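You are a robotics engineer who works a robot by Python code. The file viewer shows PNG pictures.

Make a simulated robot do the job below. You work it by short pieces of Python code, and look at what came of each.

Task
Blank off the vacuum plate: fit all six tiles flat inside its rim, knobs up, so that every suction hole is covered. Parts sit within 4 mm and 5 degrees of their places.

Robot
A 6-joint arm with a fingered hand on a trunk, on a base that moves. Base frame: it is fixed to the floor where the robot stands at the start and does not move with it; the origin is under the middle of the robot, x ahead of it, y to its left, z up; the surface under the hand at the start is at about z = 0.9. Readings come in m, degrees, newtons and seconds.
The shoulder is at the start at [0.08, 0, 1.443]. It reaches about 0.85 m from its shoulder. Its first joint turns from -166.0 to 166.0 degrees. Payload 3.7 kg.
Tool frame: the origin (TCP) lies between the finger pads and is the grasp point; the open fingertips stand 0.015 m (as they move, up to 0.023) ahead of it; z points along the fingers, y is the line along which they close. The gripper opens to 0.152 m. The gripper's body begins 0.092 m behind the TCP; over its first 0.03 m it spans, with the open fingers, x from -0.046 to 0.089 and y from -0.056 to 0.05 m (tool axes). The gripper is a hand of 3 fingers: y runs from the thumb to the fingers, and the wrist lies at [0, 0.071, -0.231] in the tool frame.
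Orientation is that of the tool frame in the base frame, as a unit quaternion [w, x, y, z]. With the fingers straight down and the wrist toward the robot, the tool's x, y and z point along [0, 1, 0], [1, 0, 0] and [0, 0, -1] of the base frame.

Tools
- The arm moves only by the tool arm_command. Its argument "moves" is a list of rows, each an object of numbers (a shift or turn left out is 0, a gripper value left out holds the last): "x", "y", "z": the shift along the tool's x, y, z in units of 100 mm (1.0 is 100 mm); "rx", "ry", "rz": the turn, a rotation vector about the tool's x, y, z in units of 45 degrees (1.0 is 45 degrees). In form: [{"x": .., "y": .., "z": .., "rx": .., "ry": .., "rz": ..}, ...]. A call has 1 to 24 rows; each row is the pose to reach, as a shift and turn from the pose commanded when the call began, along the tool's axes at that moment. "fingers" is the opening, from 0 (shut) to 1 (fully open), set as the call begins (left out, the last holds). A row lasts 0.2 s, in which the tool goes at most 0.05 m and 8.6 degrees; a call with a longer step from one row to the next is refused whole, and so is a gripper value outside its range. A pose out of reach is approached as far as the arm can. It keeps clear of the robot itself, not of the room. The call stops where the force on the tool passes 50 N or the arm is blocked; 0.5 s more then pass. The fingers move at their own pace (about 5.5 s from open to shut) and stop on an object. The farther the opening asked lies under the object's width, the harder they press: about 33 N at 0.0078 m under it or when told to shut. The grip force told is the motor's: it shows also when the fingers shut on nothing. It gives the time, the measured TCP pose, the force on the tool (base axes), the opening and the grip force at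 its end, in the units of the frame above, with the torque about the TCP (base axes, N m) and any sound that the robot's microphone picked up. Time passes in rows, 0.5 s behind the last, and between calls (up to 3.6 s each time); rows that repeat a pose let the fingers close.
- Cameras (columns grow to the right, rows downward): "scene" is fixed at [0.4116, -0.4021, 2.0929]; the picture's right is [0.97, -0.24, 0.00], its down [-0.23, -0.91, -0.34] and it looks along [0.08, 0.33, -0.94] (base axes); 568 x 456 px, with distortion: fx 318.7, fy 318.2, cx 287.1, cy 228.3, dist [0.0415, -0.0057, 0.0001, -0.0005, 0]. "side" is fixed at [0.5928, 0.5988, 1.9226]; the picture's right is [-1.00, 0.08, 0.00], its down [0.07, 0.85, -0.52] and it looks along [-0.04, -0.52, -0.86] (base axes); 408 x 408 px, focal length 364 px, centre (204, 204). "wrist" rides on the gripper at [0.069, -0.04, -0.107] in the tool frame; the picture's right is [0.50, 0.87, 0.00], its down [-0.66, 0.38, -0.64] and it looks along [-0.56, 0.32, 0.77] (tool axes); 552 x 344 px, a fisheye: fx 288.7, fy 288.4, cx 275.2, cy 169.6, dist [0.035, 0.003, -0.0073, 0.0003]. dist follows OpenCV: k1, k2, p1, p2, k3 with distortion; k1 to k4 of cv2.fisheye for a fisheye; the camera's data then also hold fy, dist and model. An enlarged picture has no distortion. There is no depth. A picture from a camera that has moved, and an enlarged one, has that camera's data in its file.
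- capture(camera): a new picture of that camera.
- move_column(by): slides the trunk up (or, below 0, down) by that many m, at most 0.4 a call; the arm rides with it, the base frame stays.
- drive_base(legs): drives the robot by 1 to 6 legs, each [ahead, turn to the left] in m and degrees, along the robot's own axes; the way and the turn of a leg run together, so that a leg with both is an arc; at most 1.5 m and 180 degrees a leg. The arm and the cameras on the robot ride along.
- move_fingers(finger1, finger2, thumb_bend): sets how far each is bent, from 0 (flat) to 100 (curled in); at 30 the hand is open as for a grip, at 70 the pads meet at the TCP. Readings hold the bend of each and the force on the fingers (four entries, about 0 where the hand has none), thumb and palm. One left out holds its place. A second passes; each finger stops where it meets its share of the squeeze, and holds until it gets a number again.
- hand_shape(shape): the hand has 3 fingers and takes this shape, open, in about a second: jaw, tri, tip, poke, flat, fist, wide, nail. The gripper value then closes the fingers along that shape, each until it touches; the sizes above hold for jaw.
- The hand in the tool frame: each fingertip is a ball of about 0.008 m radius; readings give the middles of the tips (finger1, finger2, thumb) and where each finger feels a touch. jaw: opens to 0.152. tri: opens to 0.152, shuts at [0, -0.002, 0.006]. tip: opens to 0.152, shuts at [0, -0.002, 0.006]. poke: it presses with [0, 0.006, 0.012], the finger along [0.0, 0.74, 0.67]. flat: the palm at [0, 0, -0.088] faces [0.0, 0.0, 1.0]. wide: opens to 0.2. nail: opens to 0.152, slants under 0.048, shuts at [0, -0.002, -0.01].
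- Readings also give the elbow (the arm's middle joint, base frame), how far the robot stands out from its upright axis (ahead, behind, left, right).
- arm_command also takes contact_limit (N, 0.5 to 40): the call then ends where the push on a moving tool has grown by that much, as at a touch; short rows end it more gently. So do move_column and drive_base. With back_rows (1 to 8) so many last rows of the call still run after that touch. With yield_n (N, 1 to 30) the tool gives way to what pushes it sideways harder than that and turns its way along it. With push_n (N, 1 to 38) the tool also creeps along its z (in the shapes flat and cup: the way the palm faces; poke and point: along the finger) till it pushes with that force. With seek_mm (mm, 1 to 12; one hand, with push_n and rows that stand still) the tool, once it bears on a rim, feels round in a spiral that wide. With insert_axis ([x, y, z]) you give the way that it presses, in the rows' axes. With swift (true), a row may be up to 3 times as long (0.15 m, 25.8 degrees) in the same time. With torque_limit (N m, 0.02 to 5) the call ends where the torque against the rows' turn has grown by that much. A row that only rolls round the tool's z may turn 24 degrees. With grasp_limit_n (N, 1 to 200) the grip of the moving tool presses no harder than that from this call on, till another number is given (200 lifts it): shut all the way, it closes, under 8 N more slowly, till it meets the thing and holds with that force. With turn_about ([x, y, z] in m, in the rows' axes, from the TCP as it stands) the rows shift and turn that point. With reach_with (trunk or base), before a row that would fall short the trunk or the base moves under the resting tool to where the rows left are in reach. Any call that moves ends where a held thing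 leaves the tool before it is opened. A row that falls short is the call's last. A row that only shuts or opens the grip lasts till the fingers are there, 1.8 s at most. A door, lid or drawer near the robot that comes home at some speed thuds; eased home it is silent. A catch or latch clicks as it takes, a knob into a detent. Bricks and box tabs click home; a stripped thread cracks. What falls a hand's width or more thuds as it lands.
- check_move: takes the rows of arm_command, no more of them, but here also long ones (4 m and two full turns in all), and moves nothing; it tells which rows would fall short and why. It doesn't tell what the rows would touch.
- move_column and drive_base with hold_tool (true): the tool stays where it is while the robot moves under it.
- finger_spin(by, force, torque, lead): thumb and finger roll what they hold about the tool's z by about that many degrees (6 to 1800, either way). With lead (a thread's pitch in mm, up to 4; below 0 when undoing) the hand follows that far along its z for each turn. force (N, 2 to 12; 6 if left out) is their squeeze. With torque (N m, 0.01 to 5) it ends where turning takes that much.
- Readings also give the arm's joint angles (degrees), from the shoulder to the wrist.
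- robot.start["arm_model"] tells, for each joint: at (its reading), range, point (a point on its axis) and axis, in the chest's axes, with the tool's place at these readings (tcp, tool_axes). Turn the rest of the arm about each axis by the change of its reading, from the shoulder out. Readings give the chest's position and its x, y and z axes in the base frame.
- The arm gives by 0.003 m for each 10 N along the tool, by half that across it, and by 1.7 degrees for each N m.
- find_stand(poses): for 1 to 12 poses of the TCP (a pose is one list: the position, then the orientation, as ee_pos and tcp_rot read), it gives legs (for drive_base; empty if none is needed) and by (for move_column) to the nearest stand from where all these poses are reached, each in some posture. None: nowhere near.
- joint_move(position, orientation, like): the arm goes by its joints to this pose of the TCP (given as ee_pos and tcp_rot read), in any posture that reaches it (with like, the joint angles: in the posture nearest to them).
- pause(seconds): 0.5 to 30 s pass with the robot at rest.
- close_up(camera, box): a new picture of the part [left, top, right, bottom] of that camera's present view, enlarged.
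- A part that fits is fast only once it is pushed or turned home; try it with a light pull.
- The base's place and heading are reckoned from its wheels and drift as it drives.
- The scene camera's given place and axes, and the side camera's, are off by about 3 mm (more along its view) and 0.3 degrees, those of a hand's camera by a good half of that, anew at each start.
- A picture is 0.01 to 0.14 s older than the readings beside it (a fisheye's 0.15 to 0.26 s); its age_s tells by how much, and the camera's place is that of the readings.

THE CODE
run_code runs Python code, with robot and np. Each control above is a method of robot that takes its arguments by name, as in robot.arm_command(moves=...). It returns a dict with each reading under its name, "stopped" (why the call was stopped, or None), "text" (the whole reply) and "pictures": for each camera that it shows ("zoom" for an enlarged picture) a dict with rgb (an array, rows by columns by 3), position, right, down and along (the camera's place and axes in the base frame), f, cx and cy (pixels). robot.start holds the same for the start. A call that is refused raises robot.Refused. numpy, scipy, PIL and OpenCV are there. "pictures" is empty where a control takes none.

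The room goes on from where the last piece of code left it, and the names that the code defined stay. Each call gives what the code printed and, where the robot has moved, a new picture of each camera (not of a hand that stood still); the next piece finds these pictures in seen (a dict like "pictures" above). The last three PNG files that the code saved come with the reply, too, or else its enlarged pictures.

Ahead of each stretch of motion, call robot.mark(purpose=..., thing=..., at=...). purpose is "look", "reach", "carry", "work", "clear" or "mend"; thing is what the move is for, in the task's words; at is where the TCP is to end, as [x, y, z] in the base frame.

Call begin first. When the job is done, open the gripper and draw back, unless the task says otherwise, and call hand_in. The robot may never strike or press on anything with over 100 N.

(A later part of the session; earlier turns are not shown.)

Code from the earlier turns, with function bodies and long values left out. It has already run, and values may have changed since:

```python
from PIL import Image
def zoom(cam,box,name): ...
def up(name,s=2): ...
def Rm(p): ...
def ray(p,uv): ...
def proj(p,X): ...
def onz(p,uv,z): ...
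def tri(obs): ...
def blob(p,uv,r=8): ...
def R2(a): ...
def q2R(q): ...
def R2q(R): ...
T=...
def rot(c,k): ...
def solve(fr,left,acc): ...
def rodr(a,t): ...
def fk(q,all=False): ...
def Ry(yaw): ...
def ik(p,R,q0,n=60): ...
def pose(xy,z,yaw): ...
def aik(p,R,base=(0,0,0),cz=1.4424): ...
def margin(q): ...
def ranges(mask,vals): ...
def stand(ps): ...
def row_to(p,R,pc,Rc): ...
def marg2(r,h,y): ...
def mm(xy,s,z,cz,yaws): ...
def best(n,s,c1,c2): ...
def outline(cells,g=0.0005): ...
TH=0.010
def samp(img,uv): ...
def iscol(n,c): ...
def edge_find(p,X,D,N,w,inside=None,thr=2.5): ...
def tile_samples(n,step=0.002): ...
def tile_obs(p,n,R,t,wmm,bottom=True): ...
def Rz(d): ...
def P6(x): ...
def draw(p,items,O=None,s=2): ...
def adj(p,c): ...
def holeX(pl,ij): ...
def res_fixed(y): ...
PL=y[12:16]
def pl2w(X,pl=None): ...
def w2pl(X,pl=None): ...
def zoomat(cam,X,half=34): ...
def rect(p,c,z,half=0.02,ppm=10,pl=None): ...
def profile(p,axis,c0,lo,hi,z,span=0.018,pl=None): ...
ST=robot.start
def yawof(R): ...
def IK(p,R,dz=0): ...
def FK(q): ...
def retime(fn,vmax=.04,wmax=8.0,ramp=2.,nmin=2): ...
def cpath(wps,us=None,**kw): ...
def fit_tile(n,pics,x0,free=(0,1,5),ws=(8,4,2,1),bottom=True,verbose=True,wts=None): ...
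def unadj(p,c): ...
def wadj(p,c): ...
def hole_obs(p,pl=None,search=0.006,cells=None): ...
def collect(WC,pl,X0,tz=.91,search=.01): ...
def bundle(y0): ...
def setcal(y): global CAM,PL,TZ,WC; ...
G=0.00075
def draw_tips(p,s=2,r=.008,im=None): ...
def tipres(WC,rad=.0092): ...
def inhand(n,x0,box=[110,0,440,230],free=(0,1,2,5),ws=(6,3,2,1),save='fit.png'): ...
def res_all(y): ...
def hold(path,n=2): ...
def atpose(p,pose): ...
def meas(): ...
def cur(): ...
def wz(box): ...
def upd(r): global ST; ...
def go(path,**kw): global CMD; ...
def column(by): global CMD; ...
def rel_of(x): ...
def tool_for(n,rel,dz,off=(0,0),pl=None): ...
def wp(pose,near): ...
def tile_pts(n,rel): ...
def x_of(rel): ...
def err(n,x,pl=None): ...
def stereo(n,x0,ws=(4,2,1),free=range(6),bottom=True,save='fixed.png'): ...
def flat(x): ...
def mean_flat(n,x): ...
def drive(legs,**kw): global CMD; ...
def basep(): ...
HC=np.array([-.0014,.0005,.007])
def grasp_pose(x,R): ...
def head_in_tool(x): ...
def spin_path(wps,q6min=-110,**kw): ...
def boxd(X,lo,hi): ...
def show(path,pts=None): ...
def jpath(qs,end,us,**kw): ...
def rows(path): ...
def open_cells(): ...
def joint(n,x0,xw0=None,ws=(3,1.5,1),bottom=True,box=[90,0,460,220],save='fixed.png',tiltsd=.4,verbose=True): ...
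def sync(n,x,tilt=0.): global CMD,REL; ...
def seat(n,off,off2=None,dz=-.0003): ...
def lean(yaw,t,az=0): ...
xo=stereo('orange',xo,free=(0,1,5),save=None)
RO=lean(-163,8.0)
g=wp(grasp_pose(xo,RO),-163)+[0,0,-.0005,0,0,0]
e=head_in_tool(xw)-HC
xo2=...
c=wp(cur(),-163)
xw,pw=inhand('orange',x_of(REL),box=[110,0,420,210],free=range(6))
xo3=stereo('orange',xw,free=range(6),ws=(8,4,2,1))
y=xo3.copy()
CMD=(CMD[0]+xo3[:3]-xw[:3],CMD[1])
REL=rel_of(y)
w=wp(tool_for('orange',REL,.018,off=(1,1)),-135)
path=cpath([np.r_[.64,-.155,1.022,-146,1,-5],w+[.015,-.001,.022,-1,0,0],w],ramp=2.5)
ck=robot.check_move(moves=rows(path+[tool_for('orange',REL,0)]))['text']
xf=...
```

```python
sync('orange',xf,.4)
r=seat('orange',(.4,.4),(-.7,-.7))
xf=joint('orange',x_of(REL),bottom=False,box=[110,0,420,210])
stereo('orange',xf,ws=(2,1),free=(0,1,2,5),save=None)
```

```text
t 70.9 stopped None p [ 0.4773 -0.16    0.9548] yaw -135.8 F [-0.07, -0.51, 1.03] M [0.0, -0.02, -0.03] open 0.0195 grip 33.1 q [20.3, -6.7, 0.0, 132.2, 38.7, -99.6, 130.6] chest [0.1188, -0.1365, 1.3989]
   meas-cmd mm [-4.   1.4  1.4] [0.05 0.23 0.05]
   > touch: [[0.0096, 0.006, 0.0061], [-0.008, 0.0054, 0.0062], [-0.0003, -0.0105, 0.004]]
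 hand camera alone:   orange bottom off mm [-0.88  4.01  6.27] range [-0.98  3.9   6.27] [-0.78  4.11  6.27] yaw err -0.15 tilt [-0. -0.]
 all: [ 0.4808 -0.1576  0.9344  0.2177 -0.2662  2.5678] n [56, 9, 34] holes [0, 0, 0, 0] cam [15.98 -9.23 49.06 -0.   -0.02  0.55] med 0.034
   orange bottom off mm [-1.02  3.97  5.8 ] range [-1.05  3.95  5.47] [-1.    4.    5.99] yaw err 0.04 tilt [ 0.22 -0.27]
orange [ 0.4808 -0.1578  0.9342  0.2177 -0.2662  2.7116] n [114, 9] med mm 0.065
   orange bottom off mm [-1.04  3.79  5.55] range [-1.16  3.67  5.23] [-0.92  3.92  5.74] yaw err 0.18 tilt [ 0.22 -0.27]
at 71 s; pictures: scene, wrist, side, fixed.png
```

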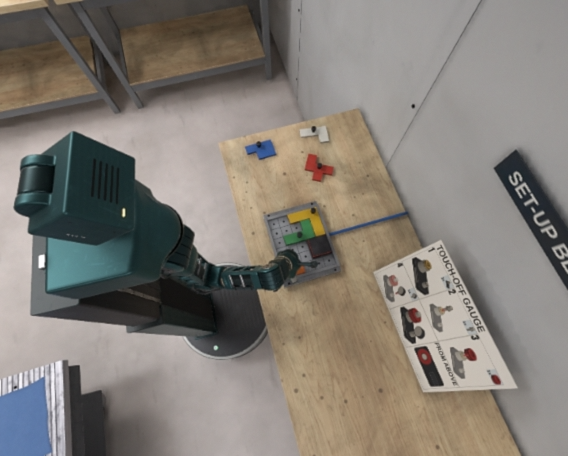

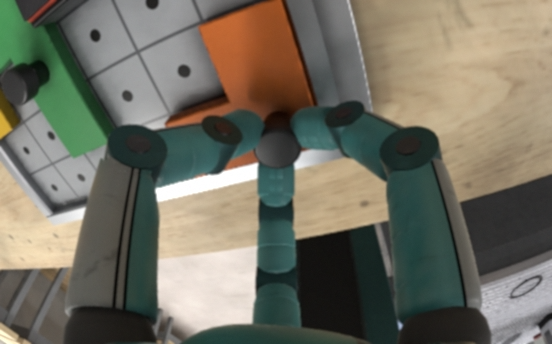

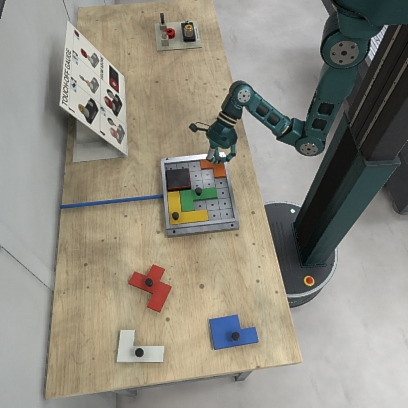

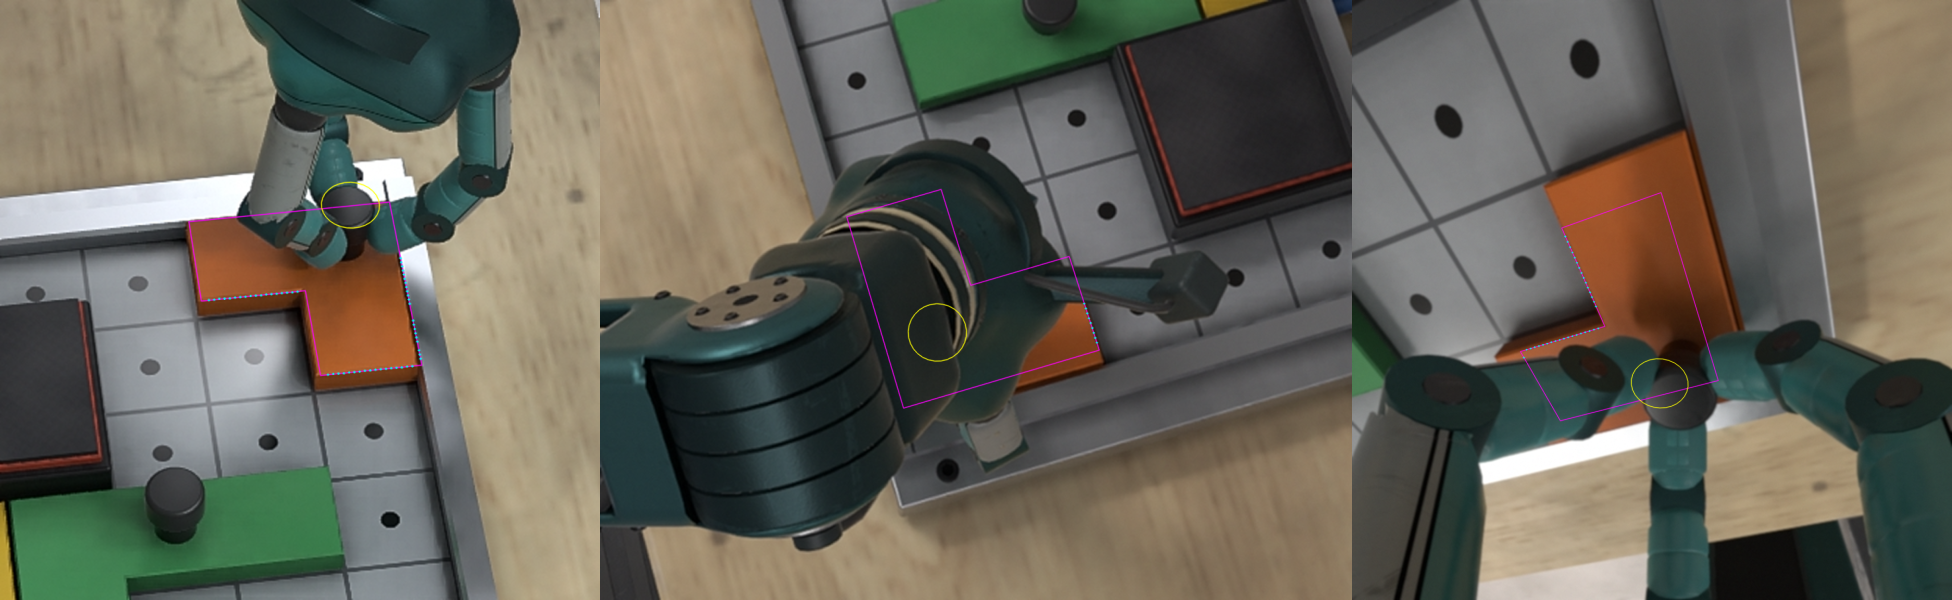

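```python
def tile_obs(p,n,R,t,wmm,bottom=True):
    X,D,N=tile_samples(n)
    v=(p['position']-t)@R-X; dist=np.linalg.norm(v,axis=1); v/=dist[:,None]
    fac=(v*N).sum(1); ppm=p['f']/dist.mean()*1e-3
    w=max(2.,wmm*ppm); out=[]
    sil=lambda a,b: iscol(n,a)&(~iscol(n,b)|(b.sum(-1)<0.75*a.sum(-1))&(n=='white'))
    if bottom:
        sets=[(fac<0,0,sil),(fac>0,-TH,sil)]
        if wmm<=2: sets.append((fac*10*ppm>6,0,lambda a,b: iscol(n,a)&iscol(n,b)&(b.sum(-1)<a.sum(-1))))
    else:
        sets=[(fac<2,0,lambda a,b: iscol(n,a)&(~iscol(n,b)|(b.sum(-1)<0.85*a.sum(-1))))]
    for m,dz,fn in sets:
        if not m.any(): continue
        Xl=X[m]+[0,0,dz]
        f,nn,ok=edge_find(p,Xl@R.T+t,D[m]@R.T,N[m]@R.T,w,fn)
        out.append((Xl[ok],f[ok],nn[ok],N[m][ok]))
    return [np.concatenate(a) for a in zip(*out)]
xf=joint('orange',x_of(REL),box=[110,0,420,210])
stereo('orange',flat(x_of(REL)),ws=(2,1),free=(0,1,2,5),save='fit.png',bottom=False)
```

```text
hand camera alone:   orange bottom off mm [-1.02  1.11 -1.37] range [-1.33  0.79 -1.96] [-0.7   1.42 -0.78] yaw err -0.46 tilt [-0.19 -0.65]
 all: [ 0.4815 -0.1617  0.9287  0.0393 -0.233   2.4571] n [128, 28, 88] holes [1, 2, 0, 0] cam [12.58  0.7  -5.6   0.71  5.47 -0.12] med 0.08
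   orange bottom off mm [-0.42 -0.24  0.03] range [-0.47 -0.29 -0.15] [-0.37 -0.19  0.19] yaw err -0.07 tilt [ 0.04 -0.23]
orange [ 0.4815 -0.1613  0.9295  0.      0.      2.4213] n [88, 27] med mm 0.094
   orange bottom off mm [-0.52  0.17  0.66] range [-0.59  0.1   0.66] [-0.44  0.25  0.66] yaw err -0.11 tilt [0. 0.]
at 71 s; pictures: fixed.png, fit.png
```

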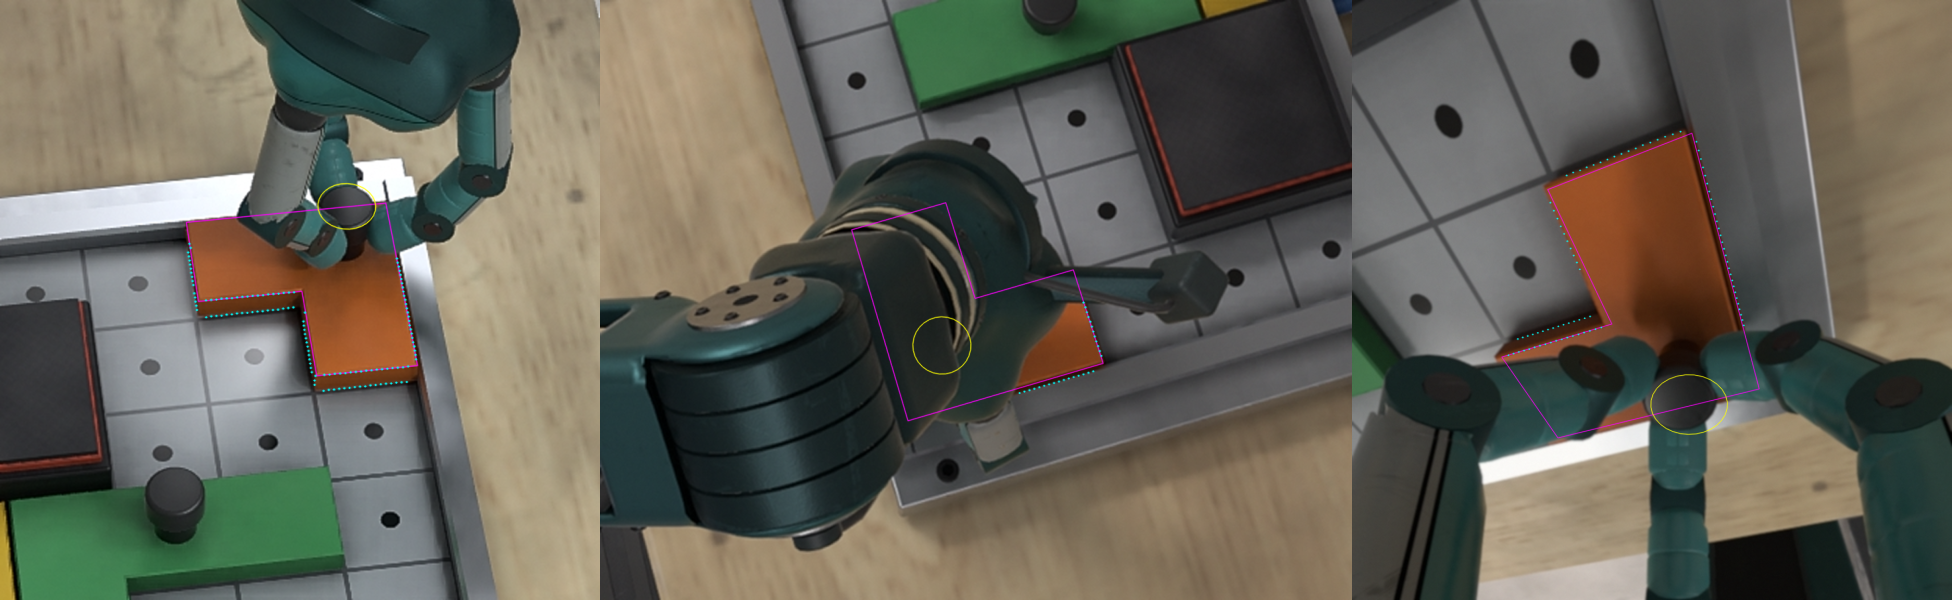

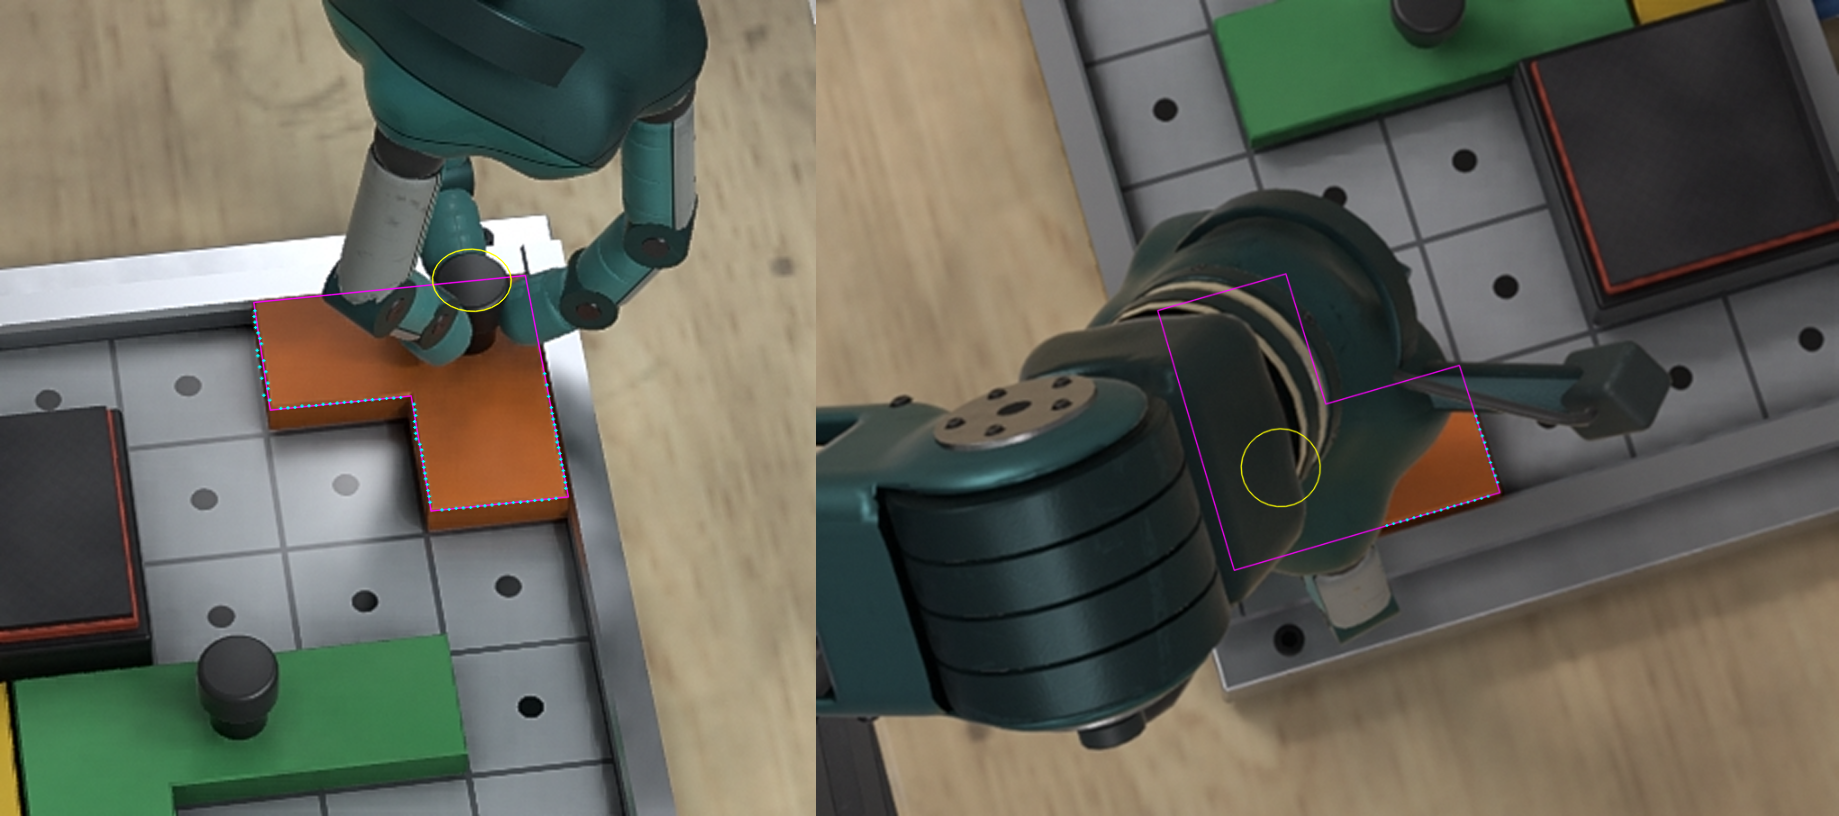

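```python
T['orange']['placed']=xf
robot.mark(purpose='clear',thing='orange tile',at=[.53,-.165,1.02])
go([cur()],fingers=0.27)
c=wp(cur(),-135)
path=cpath([c+[0,0,.028,0,0,0],np.r_[.53,-.17,1.015,-138,0,-2]],vmax=.028); show(path)
go(path)
for n in ['white','red','blue']:
    T[n]['x']=stereo(n,np.r_[T[n]['xy'],TZ,0,0,T[n]['yaw']],free=(0,1,5),save=None); T[n]['goal']=holeX(PL,T[n]['cell'])[0,:2]
def prof(n,s,c1,c2,Y):
    t=T[n]; Y=np.array(Y,float)
    return np.minimum(mm(t['xy'],s,.936,c1,Y),mm(t['xy'],s,1.0,c1,Y)).round(0),np.minimum(mm(t['goal'],s,.955,c2,Y+t['d']),mm(t['goal'],s,1.01,c2,Y+t['d'])).round(0)
for by in [.15,.2,.25,.3]:
    for h in [15,30,45]:
        s=np.array([.123-.045*(by+.132),by])+.08*Rz(h)[:2,0]
        print(by,h,s,'white',prof('white',s,1.399,1.399,[-115,-110,-105,-100,-95]),'red',best('red',s,1.399,1.399),'blue',best('blue',s,1.399,1.399))
```

```text
t 72.4 stopped None p [ 0.4777 -0.1603  0.9519] yaw -135.8 F [-0.1, -0.35, 1.5] M [-0.02, -0.02, -0.01] open 0.0394 grip 0.1 q [20.4, -6.8, 0.0, 132.0, 38.7, -99.5, 130.4] chest [0.119, -0.1364, 1.3989]
   meas-cmd mm [-3.6  1.1 -1.5] [0.25 0.39 0.06]
[ 0.481 -0.161  0.965] yaw -136 tilt 4 low 0.945 sign 0.273 wp 0.059 [  20.   -6.    0.  134.   39. -101.  132.]
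[ 0.483 -0.162  0.987] yaw -136 tilt 4 low 0.967 sign 0.282 wp 0.069 [  20.   -3.    0.  137.   40. -106.  136.]
[ 0.499 -0.165  1.001] yaw -137 tilt 3 low 0.982 sign 0.274 wp 0.065 [  19.    1.    0.  136.   39. -108.  140.]
[ 0.52  -0.168  1.011] yaw -138 tilt 2 low 0.992 sign 0.260 wp 0.059 [  17.    6.    0.  133.   37. -110.  142.]
[ 0.53  -0.17   1.015] yaw -138 tilt 2 low 0.996 sign 0.252 wp 0.057 [  16.    8.    0.  132.   36. -110.  143.]
t 73.9 stopped None p [ 0.5249 -0.1702  1.0152] yaw -138.16 F [0.8, 0.2, 0.3] M [-0.02, 0.02, -0.02] open 0.0402 grip 0.1 q [16.8, 8.1, 0.0, 131.5, 36.7, -110.1, 143.1] chest [0.1188, -0.1363, 1.3989]
   meas-cmd mm [-5.1 -0.2  0.2] [ 0.43  0.43 -0.15]
white [ 0.7431  0.4274  0.9098  0.      0.     -5.2432] n [179, 118] med mm 0.156
   white bottom off mm [177.89 536.48 -18.97] range [ 46.23 450.76 -18.97] [287.35 623.07 -18.97] yaw err 172.23 tilt [0. 0.]
red [  0.7179   0.2439   0.9098   0.       0.     -26.9654] n [214, 253] med mm 0.116
   red bottom off mm [212.2  317.1  -18.97] range [181.89 282.89 -18.97] [250.41 346.23 -18.97] yaw err -29.50 tilt [0. 0.]
blue [0.4933 0.409  0.9098 0.     0.     4.6791] n [184, 228] med mm 0.126
   blue bottom off mm [-15.58 369.7  -18.97] range [-122.67  290.25  -18.97] [117.19 450.13 -18.97] yaw err -177.85 tilt [0. 0.]
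0.15 15 [0.1876 0.1707] white (array([ -7., -16., -30., -30., -30.]), array([15., 17., 19., 21., 23.])) red (np.float64(20.0), 147) blue (np.float64(8.2), -81)
0.15 30 [0.1796 0.19  ] white (array([ -7., -26., -30., -30., -30.]), array([18., 20., 21., 22., 23.])) red (np.float64(21.3), 144) blue (np.float64(9.0), -84)
0.15 45 [0.1669 0.2066] white (array([-23., -30., -30., -30., -30.]), array([13., 15., 16., 18., 19.])) red (np.float64(22.0), 150) blue (np.float64(9.2), -87)
0.2 15 [0.1853 0.2207] white (array([  8.,   4.,  -9., -15., -30.]), array([15., 17., 18., 19., 20.])) red (np.float64(22.3), 144) blue (np.float64(8.8), -90)
0.2 30 [0.1773 0.24  ] white (array([  5.,   2., -18., -24., -30.]), array([ 9., 11., 13., 15., 16.])) red (np.float64(24.0), 144) blue (np.float64(8.5), -96)
0.2 45 [0.1646 0.2566] white (array([-10., -19., -30., -30., -30.]), array([-29.,  -8.,  -0.,   6.,   9.])) red (np.float64(22.6), 150) blue (np.float64(9.3), -99)
0.25 15 [0.1831 0.2707] white (array([ 12.,   9.,   7.,  -0., -14.]), array([-12.,  -0.,   7.,  10.,  11.])) red (np.float64(25.0), 141) blue (np.float64(8.8), -102)
0.25 30 [0.1751 0.29  ] white (array([ 10.,   6.,  -1., -13., -28.]), array([-30., -30., -24., -22.,  -6.])) red (np.float64(23.9), 144) blue (np.float64(9.4), -105)
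0.25 45 [0.1624 0.3066] white (array([ -0., -10., -27., -30., -30.]), array([-30., -30., -30., -30., -30.])) red (np.float64(21.4), 147) blue (np.float64(9.7), -108)
0.3 15 [0.1808 0.3207] white (array([13., 11.,  9.,  3., -6.]), array([-30., -30., -30., -30., -30.])) red (np.float64(24.2), 141) blue (np.float64(9.2), -111)
0.3 30 [0.1728 0.34  ] white (array([ 11.,   8.,   4., -16., -21.]), array([-30., -30., -30., -30., -30.])) red (np.float64(22.5), 141) blue (np.float64(10.0), -117)
0.3 45 [0.1601 0.3566] white (array([  2., -16., -23., -30., -30.]), array([-30., -30., -30., -30., -30.])) red (np.float64(19.5), 144) blue (np.float64(10.9), -120)
at 74 s; pictures: scene, wrist, side, 254_zoom.png, 255_zoom.png, 256_zoom.png
```

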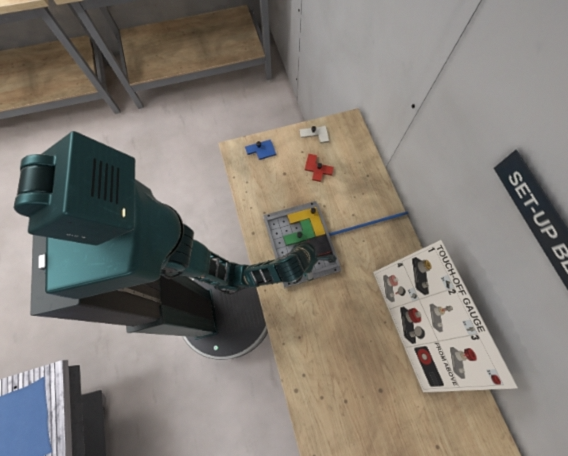

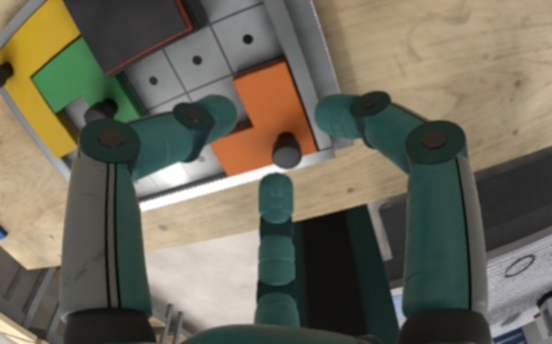

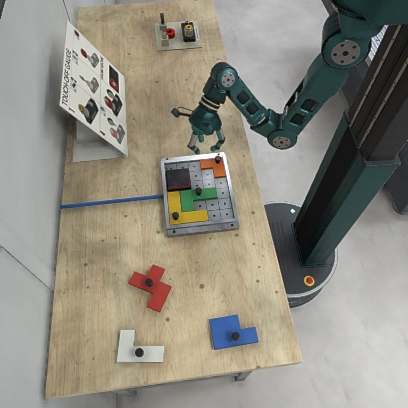

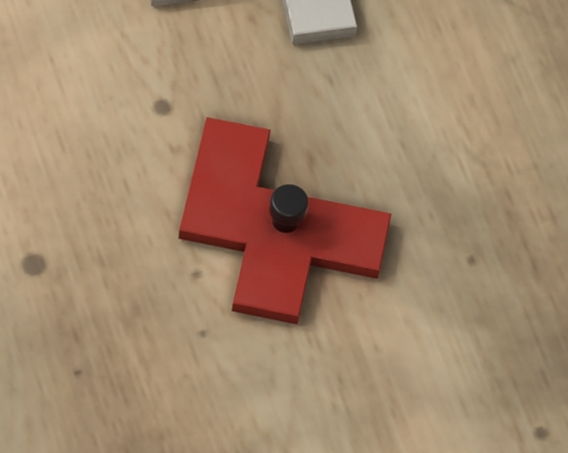

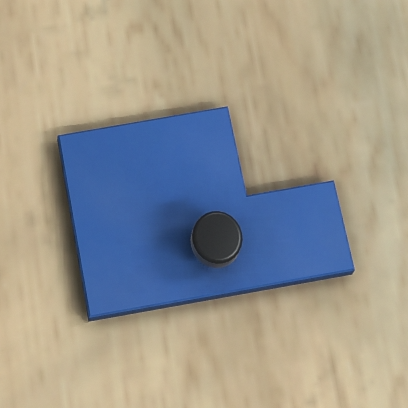

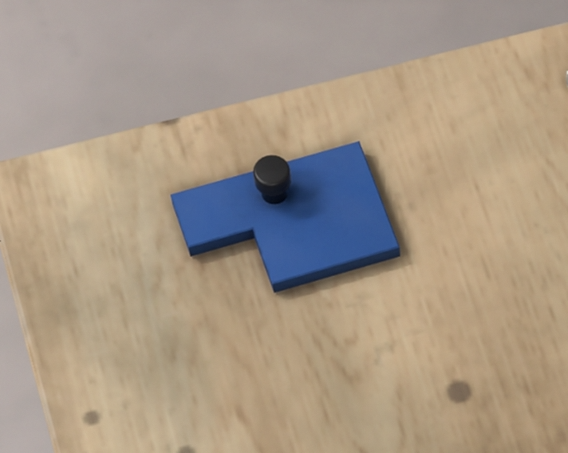

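```python
robot.mark(purpose='reach',thing='white tile',at=[0.743,0.427,0.937])
r=drive([[0,93.3],[0.343,0],[0,-81]])
upd(robot.pause(seconds=0.6))
for n in ['yellow','green','orange']:
    T[n]['placed']=stereo(n,flat(T[n]['placed']),ws=(1.5,1),free=(0,1,2,5),bottom=False,save='fit.png' if n=='green' else None)
```

```text
t 83.5 stopped None p [0.4867 0.2674 1.0132] yaw -123.97 F [0.6, 0.2, -0.2] M [-0.01, 0.02, -0.01] open 0.0402 grip 0.1 q [16.8, 8.1, 0.0, 131.5, 36.6, -109.9, 142.9] chest [0.0842, 0.2005, 1.4001]
   meas-cmd mm [-6.6  0.2 -1.8] [ 0.24  0.4  -0.26]
   base [ 0.0853  0.1996 13.8   ] stands out [0.509, 0.268, 0.304, 0.304]
t 84.1 stopped None p [0.4866 0.2675 1.0131] yaw -123.97 F [-0.06, 0.11, 0.09] M [0.0, 0.01, -0.02] open 0.0402 grip 0.2 q [16.8, 8.1, 0.0, 131.5, 36.6, -110.0, 142.9] chest [0.0842, 0.2006, 1.4001]
   meas-cmd mm [-6.7  0.3 -1.9] [ 0.24  0.4  -0.26]
yellow [0.6335 0.0458 0.9295 0.     0.     2.4376] n [224, 210] med mm 0.114
   yellow bottom off mm [0.41 0.44 0.71] range [0.31 0.36 0.71] [0.5  0.55 0.71] yaw err -0.09 tilt [0. 0.]
green [   0.5562   -0.0373    0.9303    0.        0.     -177.1347] n [174, 184] med mm 0.194
   green bottom off mm [-0.55  0.77  1.53] range [-0.78  0.38  1.53] [-0.32  1.07  1.53] yaw err 0.33 tilt [0. 0.]
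orange [ 0.4814 -0.1613  0.9304  0.      0.      2.1327] n [122, 144] med mm 0.138
   orange bottom off mm [-0.52  0.08  1.55] range [-0.79 -0.2   1.55] [-0.24  0.35  1.55] yaw err -0.40 tilt [0. 0.]
at 84 s; pictures: scene, wrist, side, fit.png
```

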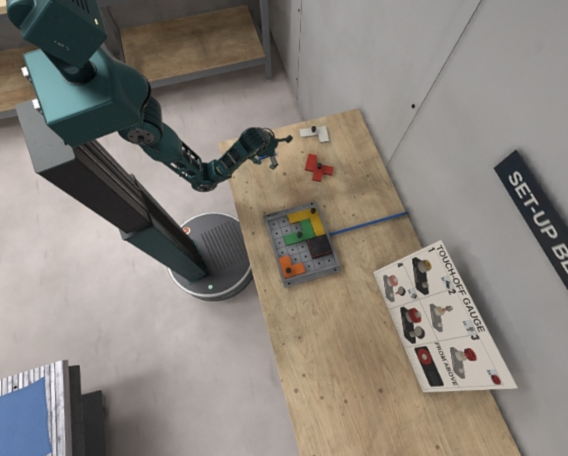

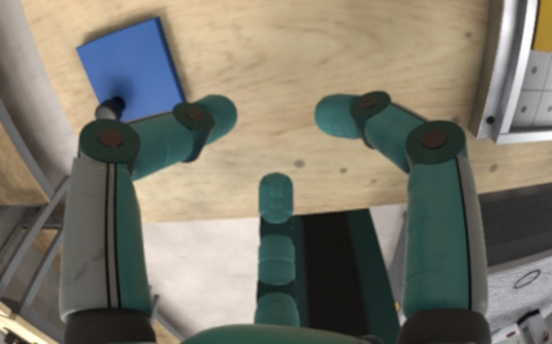

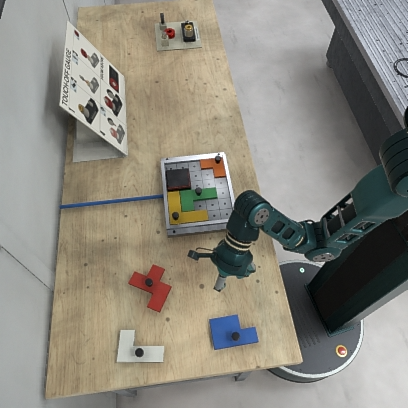

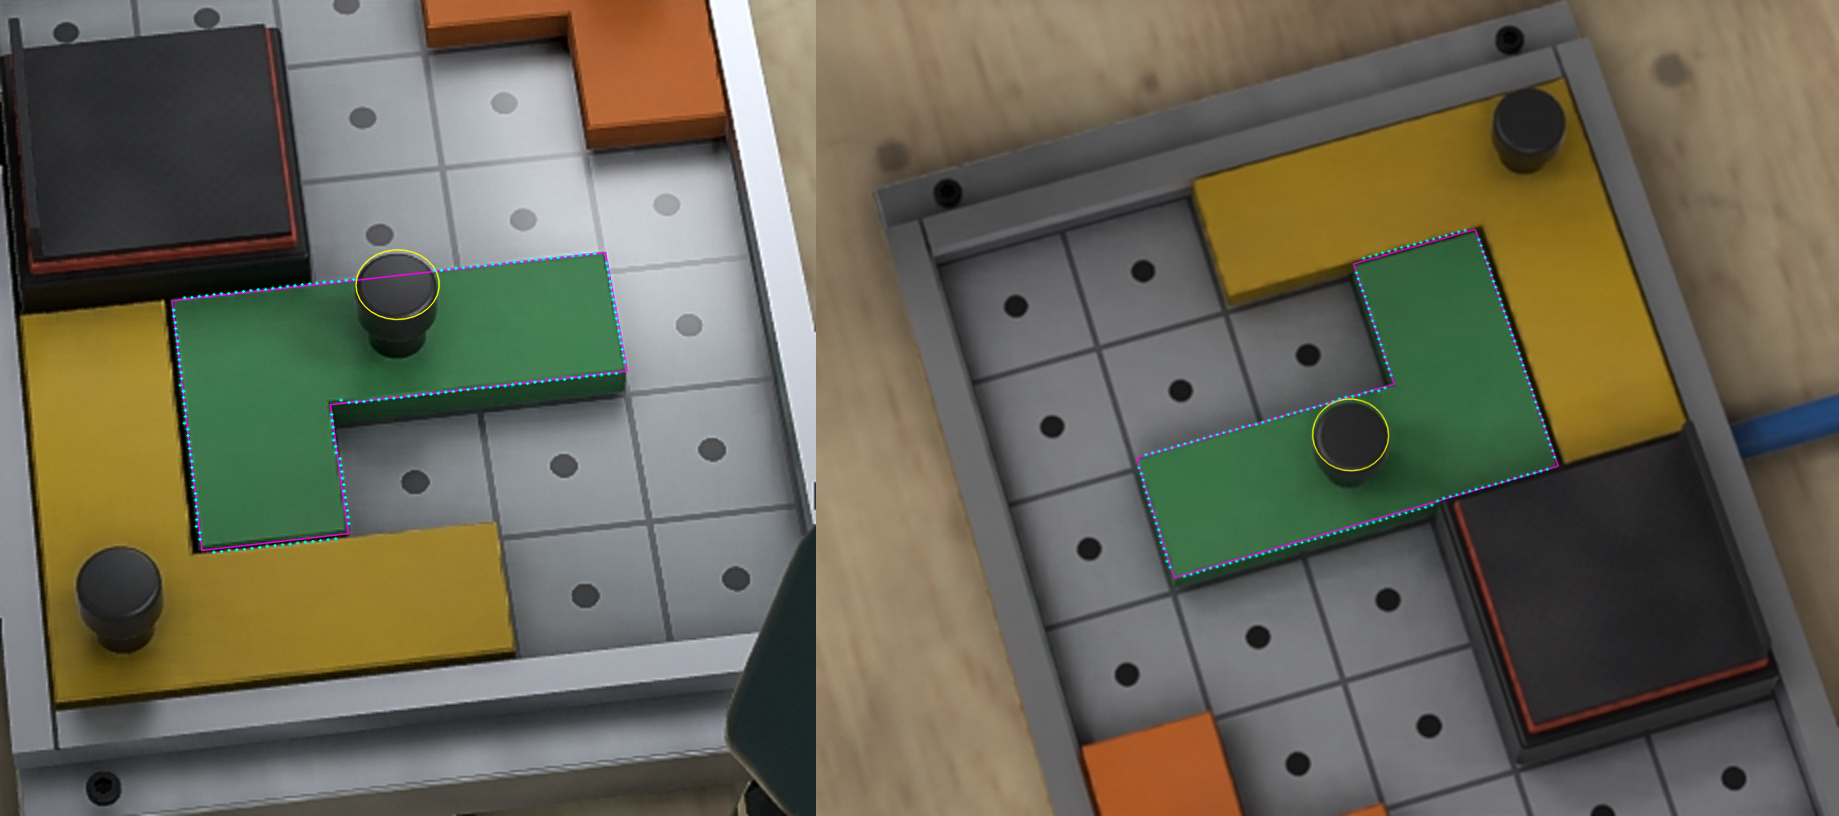

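```python
pb_=wadj(wz([65,5,200,135]),WC)
k=onz(wadj(atpose(seen['wrist'],CMD),WC),[(77,48),(158,18)],TZ); R_,t_=P6(T['blue']['x']); P_=outline(T['blue']['cells'],G); print(k,(np.c_[P_,0*P_[:,0]]@R_.T+t_))
xb,O=fit_tile('blue',[pb_],T['blue']['x'],ws=(20,12,8,4,2,1)); print(T['blue']['x'])
pp_=wadj(wz([472,40,552,150]),WC); h=hole_obs(pp_,PL,.016,open_cells())
for ij,uv in h.items(): print(ij,(onz(pp_,uv,PL[2])-holeX(PL,ij))*1e3)
Image.fromarray(np.hstack([draw(pb_,[('blue',xb)],O[0],1),pp_['rgb']])).save('fit.png')
```

```text
[[0.538  0.4301 0.9098]
 [0.5461 0.3511 0.9098]] [[0.4359 0.385  0.9098]
 [0.4757 0.3883 0.9098]
 [0.479  0.3484 0.9098]
 [0.5572 0.3548 0.9098]
 [0.5508 0.433  0.9098]
 [0.4327 0.4234 0.9098]]
blue [0.4815 0.4063 0.9098 0.     0.     6.0008] n [133] med mm 0.089
[0.4933 0.409  0.9098 0.     0.     4.6791]
(0, 4) [[-4.7252 -4.6526  0.    ]]
(0, 5) [[-5.4801 -4.1249  0.    ]]
(1, 5) [[-5.2887 -3.6924  0.    ]]
at 84 s; pictures: fit.png
```

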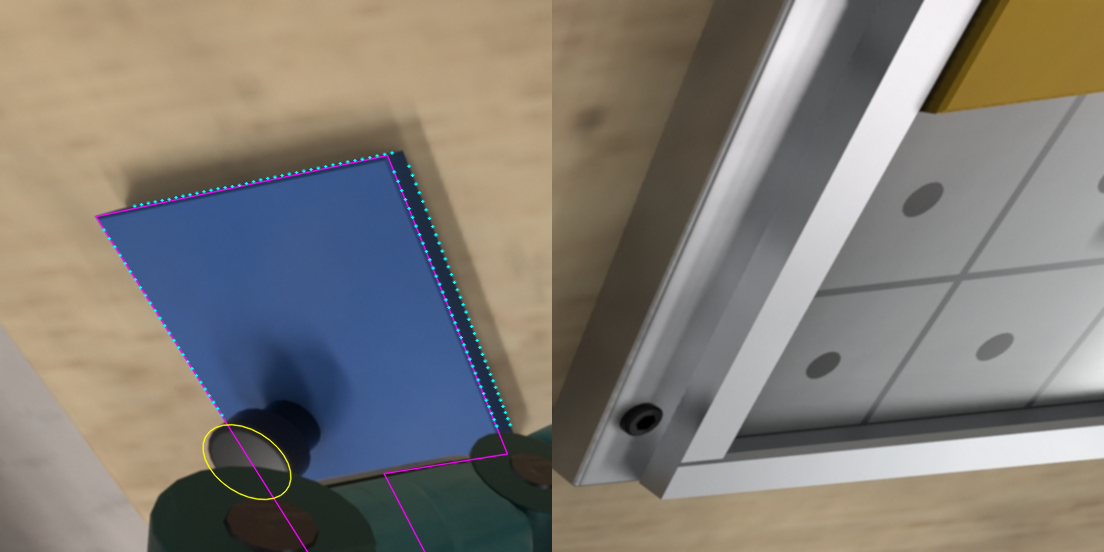

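```python
CMD=(CMD[0]+[.0093,.0032,-.001],Rz(-1.05)@CMD[1]); YOFF=-1.05+.15
def basep():
    c=np.array(ST['chest position']); a=ST['chest axes'][0]; b=CMD[0]+Rz(YOFF)@(c-meas()[0])
    return (b[0],b[1],np.degrees(np.arctan2(a[1],a[0]))+YOFF),c[2]
print(basep(),IK(*cur()))
xb=T['blue']['x']
for yaw in [-100,-95,-90,-85]:
    print(yaw,*[IK(np.r_[xb[:2],z],Ry(yaw)).round(0) for z in (.936,.98)],*[IK(np.r_[T['blue']['goal'],z],Ry(yaw+178)).round(0) for z in (.955,1.0)])
g=wp(grasp_pose(xb,Ry(-90)),-90)
path=cpath([g+[0,-.004,.032,-1,0,0],g],vmax=.03,ramp=2.5); show(path)
print(robot.check_move(moves=rows(path))['text'])
```

```text
((np.float64(0.09915237004996208), np.float64(0.20978621569636108), np.float64(13.122347181542537)), np.float64(1.4001)) [  16.7394    7.8044    0.      131.5902   36.3261 -109.6127  142.4161]
-100 [ -7.   8.   0. 112.  34. -96. 131.] [  -7.   11.    0.  118.   35. -104.  137.] [  37.   18.    0.  101.  -41. -105. -118.] [  37.   22.    0.  106.  -42. -112. -124.]
-95 [ -7.   8.   0. 111.  36. -98. 127.] [  -7.   12.    0.  117.   37. -106.  133.] [  38.   18.    0.  102.  -39. -102. -122.] [  38.   21.    0.  108.  -41. -109. -128.]
-90 [  -6.    9.    0.  110.   38. -101.  123.] [  -6.   13.    0.  116.   40. -108.  129.] [  38.   17.    0.  104.  -37. -100. -126.] [  38.   20.    0.  109.  -38. -107. -132.]
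-85 [  -6.   10.    0.  109.   40. -104.  119.] [  -6.   13.    0.  115.   42. -111.  125.] [  38.   16.    0.  105.  -35.  -98. -130.] [  38.   19.    0.  111.  -36. -105. -136.]
[0.502 0.282 1.013] yaw -122 tilt 2 low 0.994 sign 0.538 wp 0.294 [  15.    8.    0.  131.   37. -110.  142.]
[0.501 0.304 1.01 ] yaw -116 tilt 1 low 0.991 sign 0.557 wp 0.316 [  11.    9.    0.  130.   37. -110.  140.]
[0.499 0.331 1.005] yaw -110 tilt 1 low 0.987 sign 0.581 wp 0.345 [   6.    9.    0.  127.   38. -110.  138.]
[0.497 0.359 0.998] yaw -103 tilt 1 low 0.980 sign 0.607 wp 0.374 [   2.   10.    0.  124.   39. -110.  135.]
[0.496 0.385 0.988] yaw -96 tilt 0 low 0.969 sign 0.624 wp 0.402 [  -2.   11.    0.  120.   39. -109.  132.]
[0.495 0.405 0.969] yaw -91 tilt 0 low 0.951 sign 0.631 wp 0.408 [  -5.   11.    0.  115.   39. -106.  128.]
[0.495 0.409 0.947] yaw -90 tilt 0 low 0.929 sign 0.628 wp 0.400 [  -6.   10.    0.  111.   38. -103.  124.]
[0.495 0.41  0.936] yaw -90 tilt 0 low 0.918 sign 0.625 wp 0.395 [  -6.   10.    0.  110.   38. -101.  123.]
every row is in reach
fingertips at the last pose, as now bent (base frame): [[0.502, 0.394, 0.93], [0.452, 0.393, 0.93], [0.476, 0.436, 0.931]]
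at 84 s; pictures: scene, wrist, side
```

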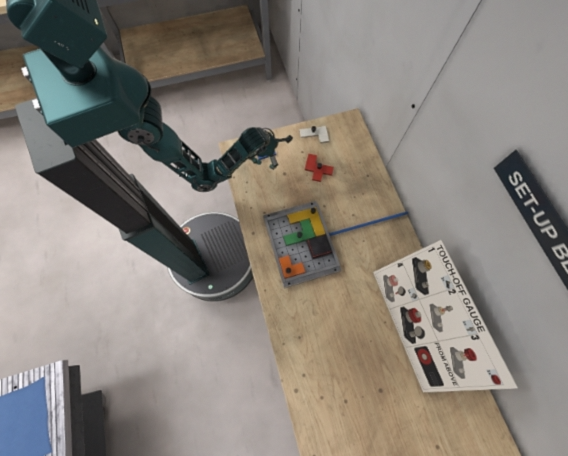

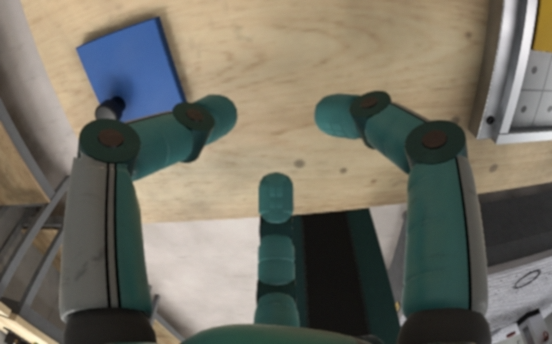

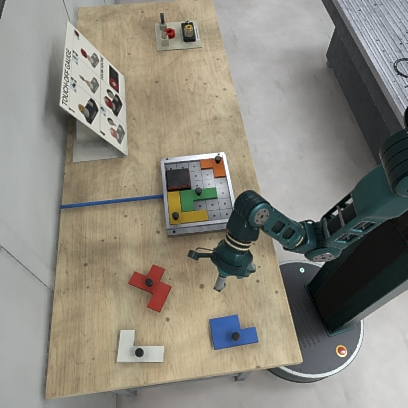

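```python
robot.mark(purpose='reach',thing='blue tile',at=[float(a) for a in g[:3]])
go(hold(path,2),fingers=0.29)
xw,pw=inhand('blue',xb,box=[90,0,460,220],free=(0,1,2,5))
xs=stereo('blue',xb,free=(0,1,5),save=None)
e=head_in_tool(xw)-HC
if np.abs(e).max()<.0027 and np.linalg.norm(xs[:2]-xb[:2])<.001:
    go([cur()]*2,fingers=0.0)
    xw,pw=inhand('blue',xw,box=[90,0,460,220],free=(0,1,2,5))
    xs=stereo('blue',xw,free=(0,1,2,5))
```

```text
t 86.1 stopped None p [0.476  0.4071 0.9365] yaw -89.31 F [0.37, -0.01, -0.08] M [0.03, 0.03, 0.01] open 0.0439 grip 0.2 q [-5.9, 9.8, 0.0, 109.6, 38.6, -101.1, 123.4] chest [0.0842, 0.2008, 1.4001]
   meas-cmd mm [-18.7  -2.4   0.7] [0.34 0.46 0.69]
blue [0.4931 0.4093 0.909  0.     0.     4.8626] n [145] med mm 0.044
head centre in tool mm [-1.6  0.2  7.8] tips centre [-0.1 -0.3  6.4] tile axis in tool [0. 0.]
blue [0.4936 0.409  0.9098 0.     0.     4.7501] n [59, 202] med mm 0.109
   blue bottom off mm [-15.34 369.65 -18.97] range [-122.47  290.19  -18.97] [117.48 450.17 -18.97] yaw err -177.78 tilt [0. 0.]
t 88.1 stopped None p [0.476  0.4069 0.9363] yaw -89.43 F [0.1, 0.0, 0.2] M [-0.03, 0.03, -0.02] open 0.0168 grip 33.5 q [-5.9, 9.7, 0.0, 109.6, 38.7, -101.1, 123.5] chest [0.0843, 0.2007, 1.4001]
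   meas-cmd mm [-18.7  -2.6   0.5] [0.34 0.46 0.57]
   > touch: [[0.0089, 0.0046, 0.0062], [-0.0114, 0.0064, 0.0051], [-0.0001, -0.0089, 0.0056]]
blue [0.4925 0.4077 0.9093 0.     0.     4.5047] n [114] med mm 0.054
head centre in tool mm [-2.3  1.8  7.5] tips centre [-0.8  0.6  5.3] tile axis in tool [0. 0.]
blue [0.4931 0.4074 0.9097 0.     0.     4.267 ] n [64, 193] med mm 0.11
   blue bottom off mm [-15.99 368.14 -19.06] range [-122.82  288.77  -19.06] [116.5  448.11 -19.06] yaw err -178.26 tilt [0. 0.]
at 88 s; pictures: scene, wrist, side, fit.png, fixed.png
```

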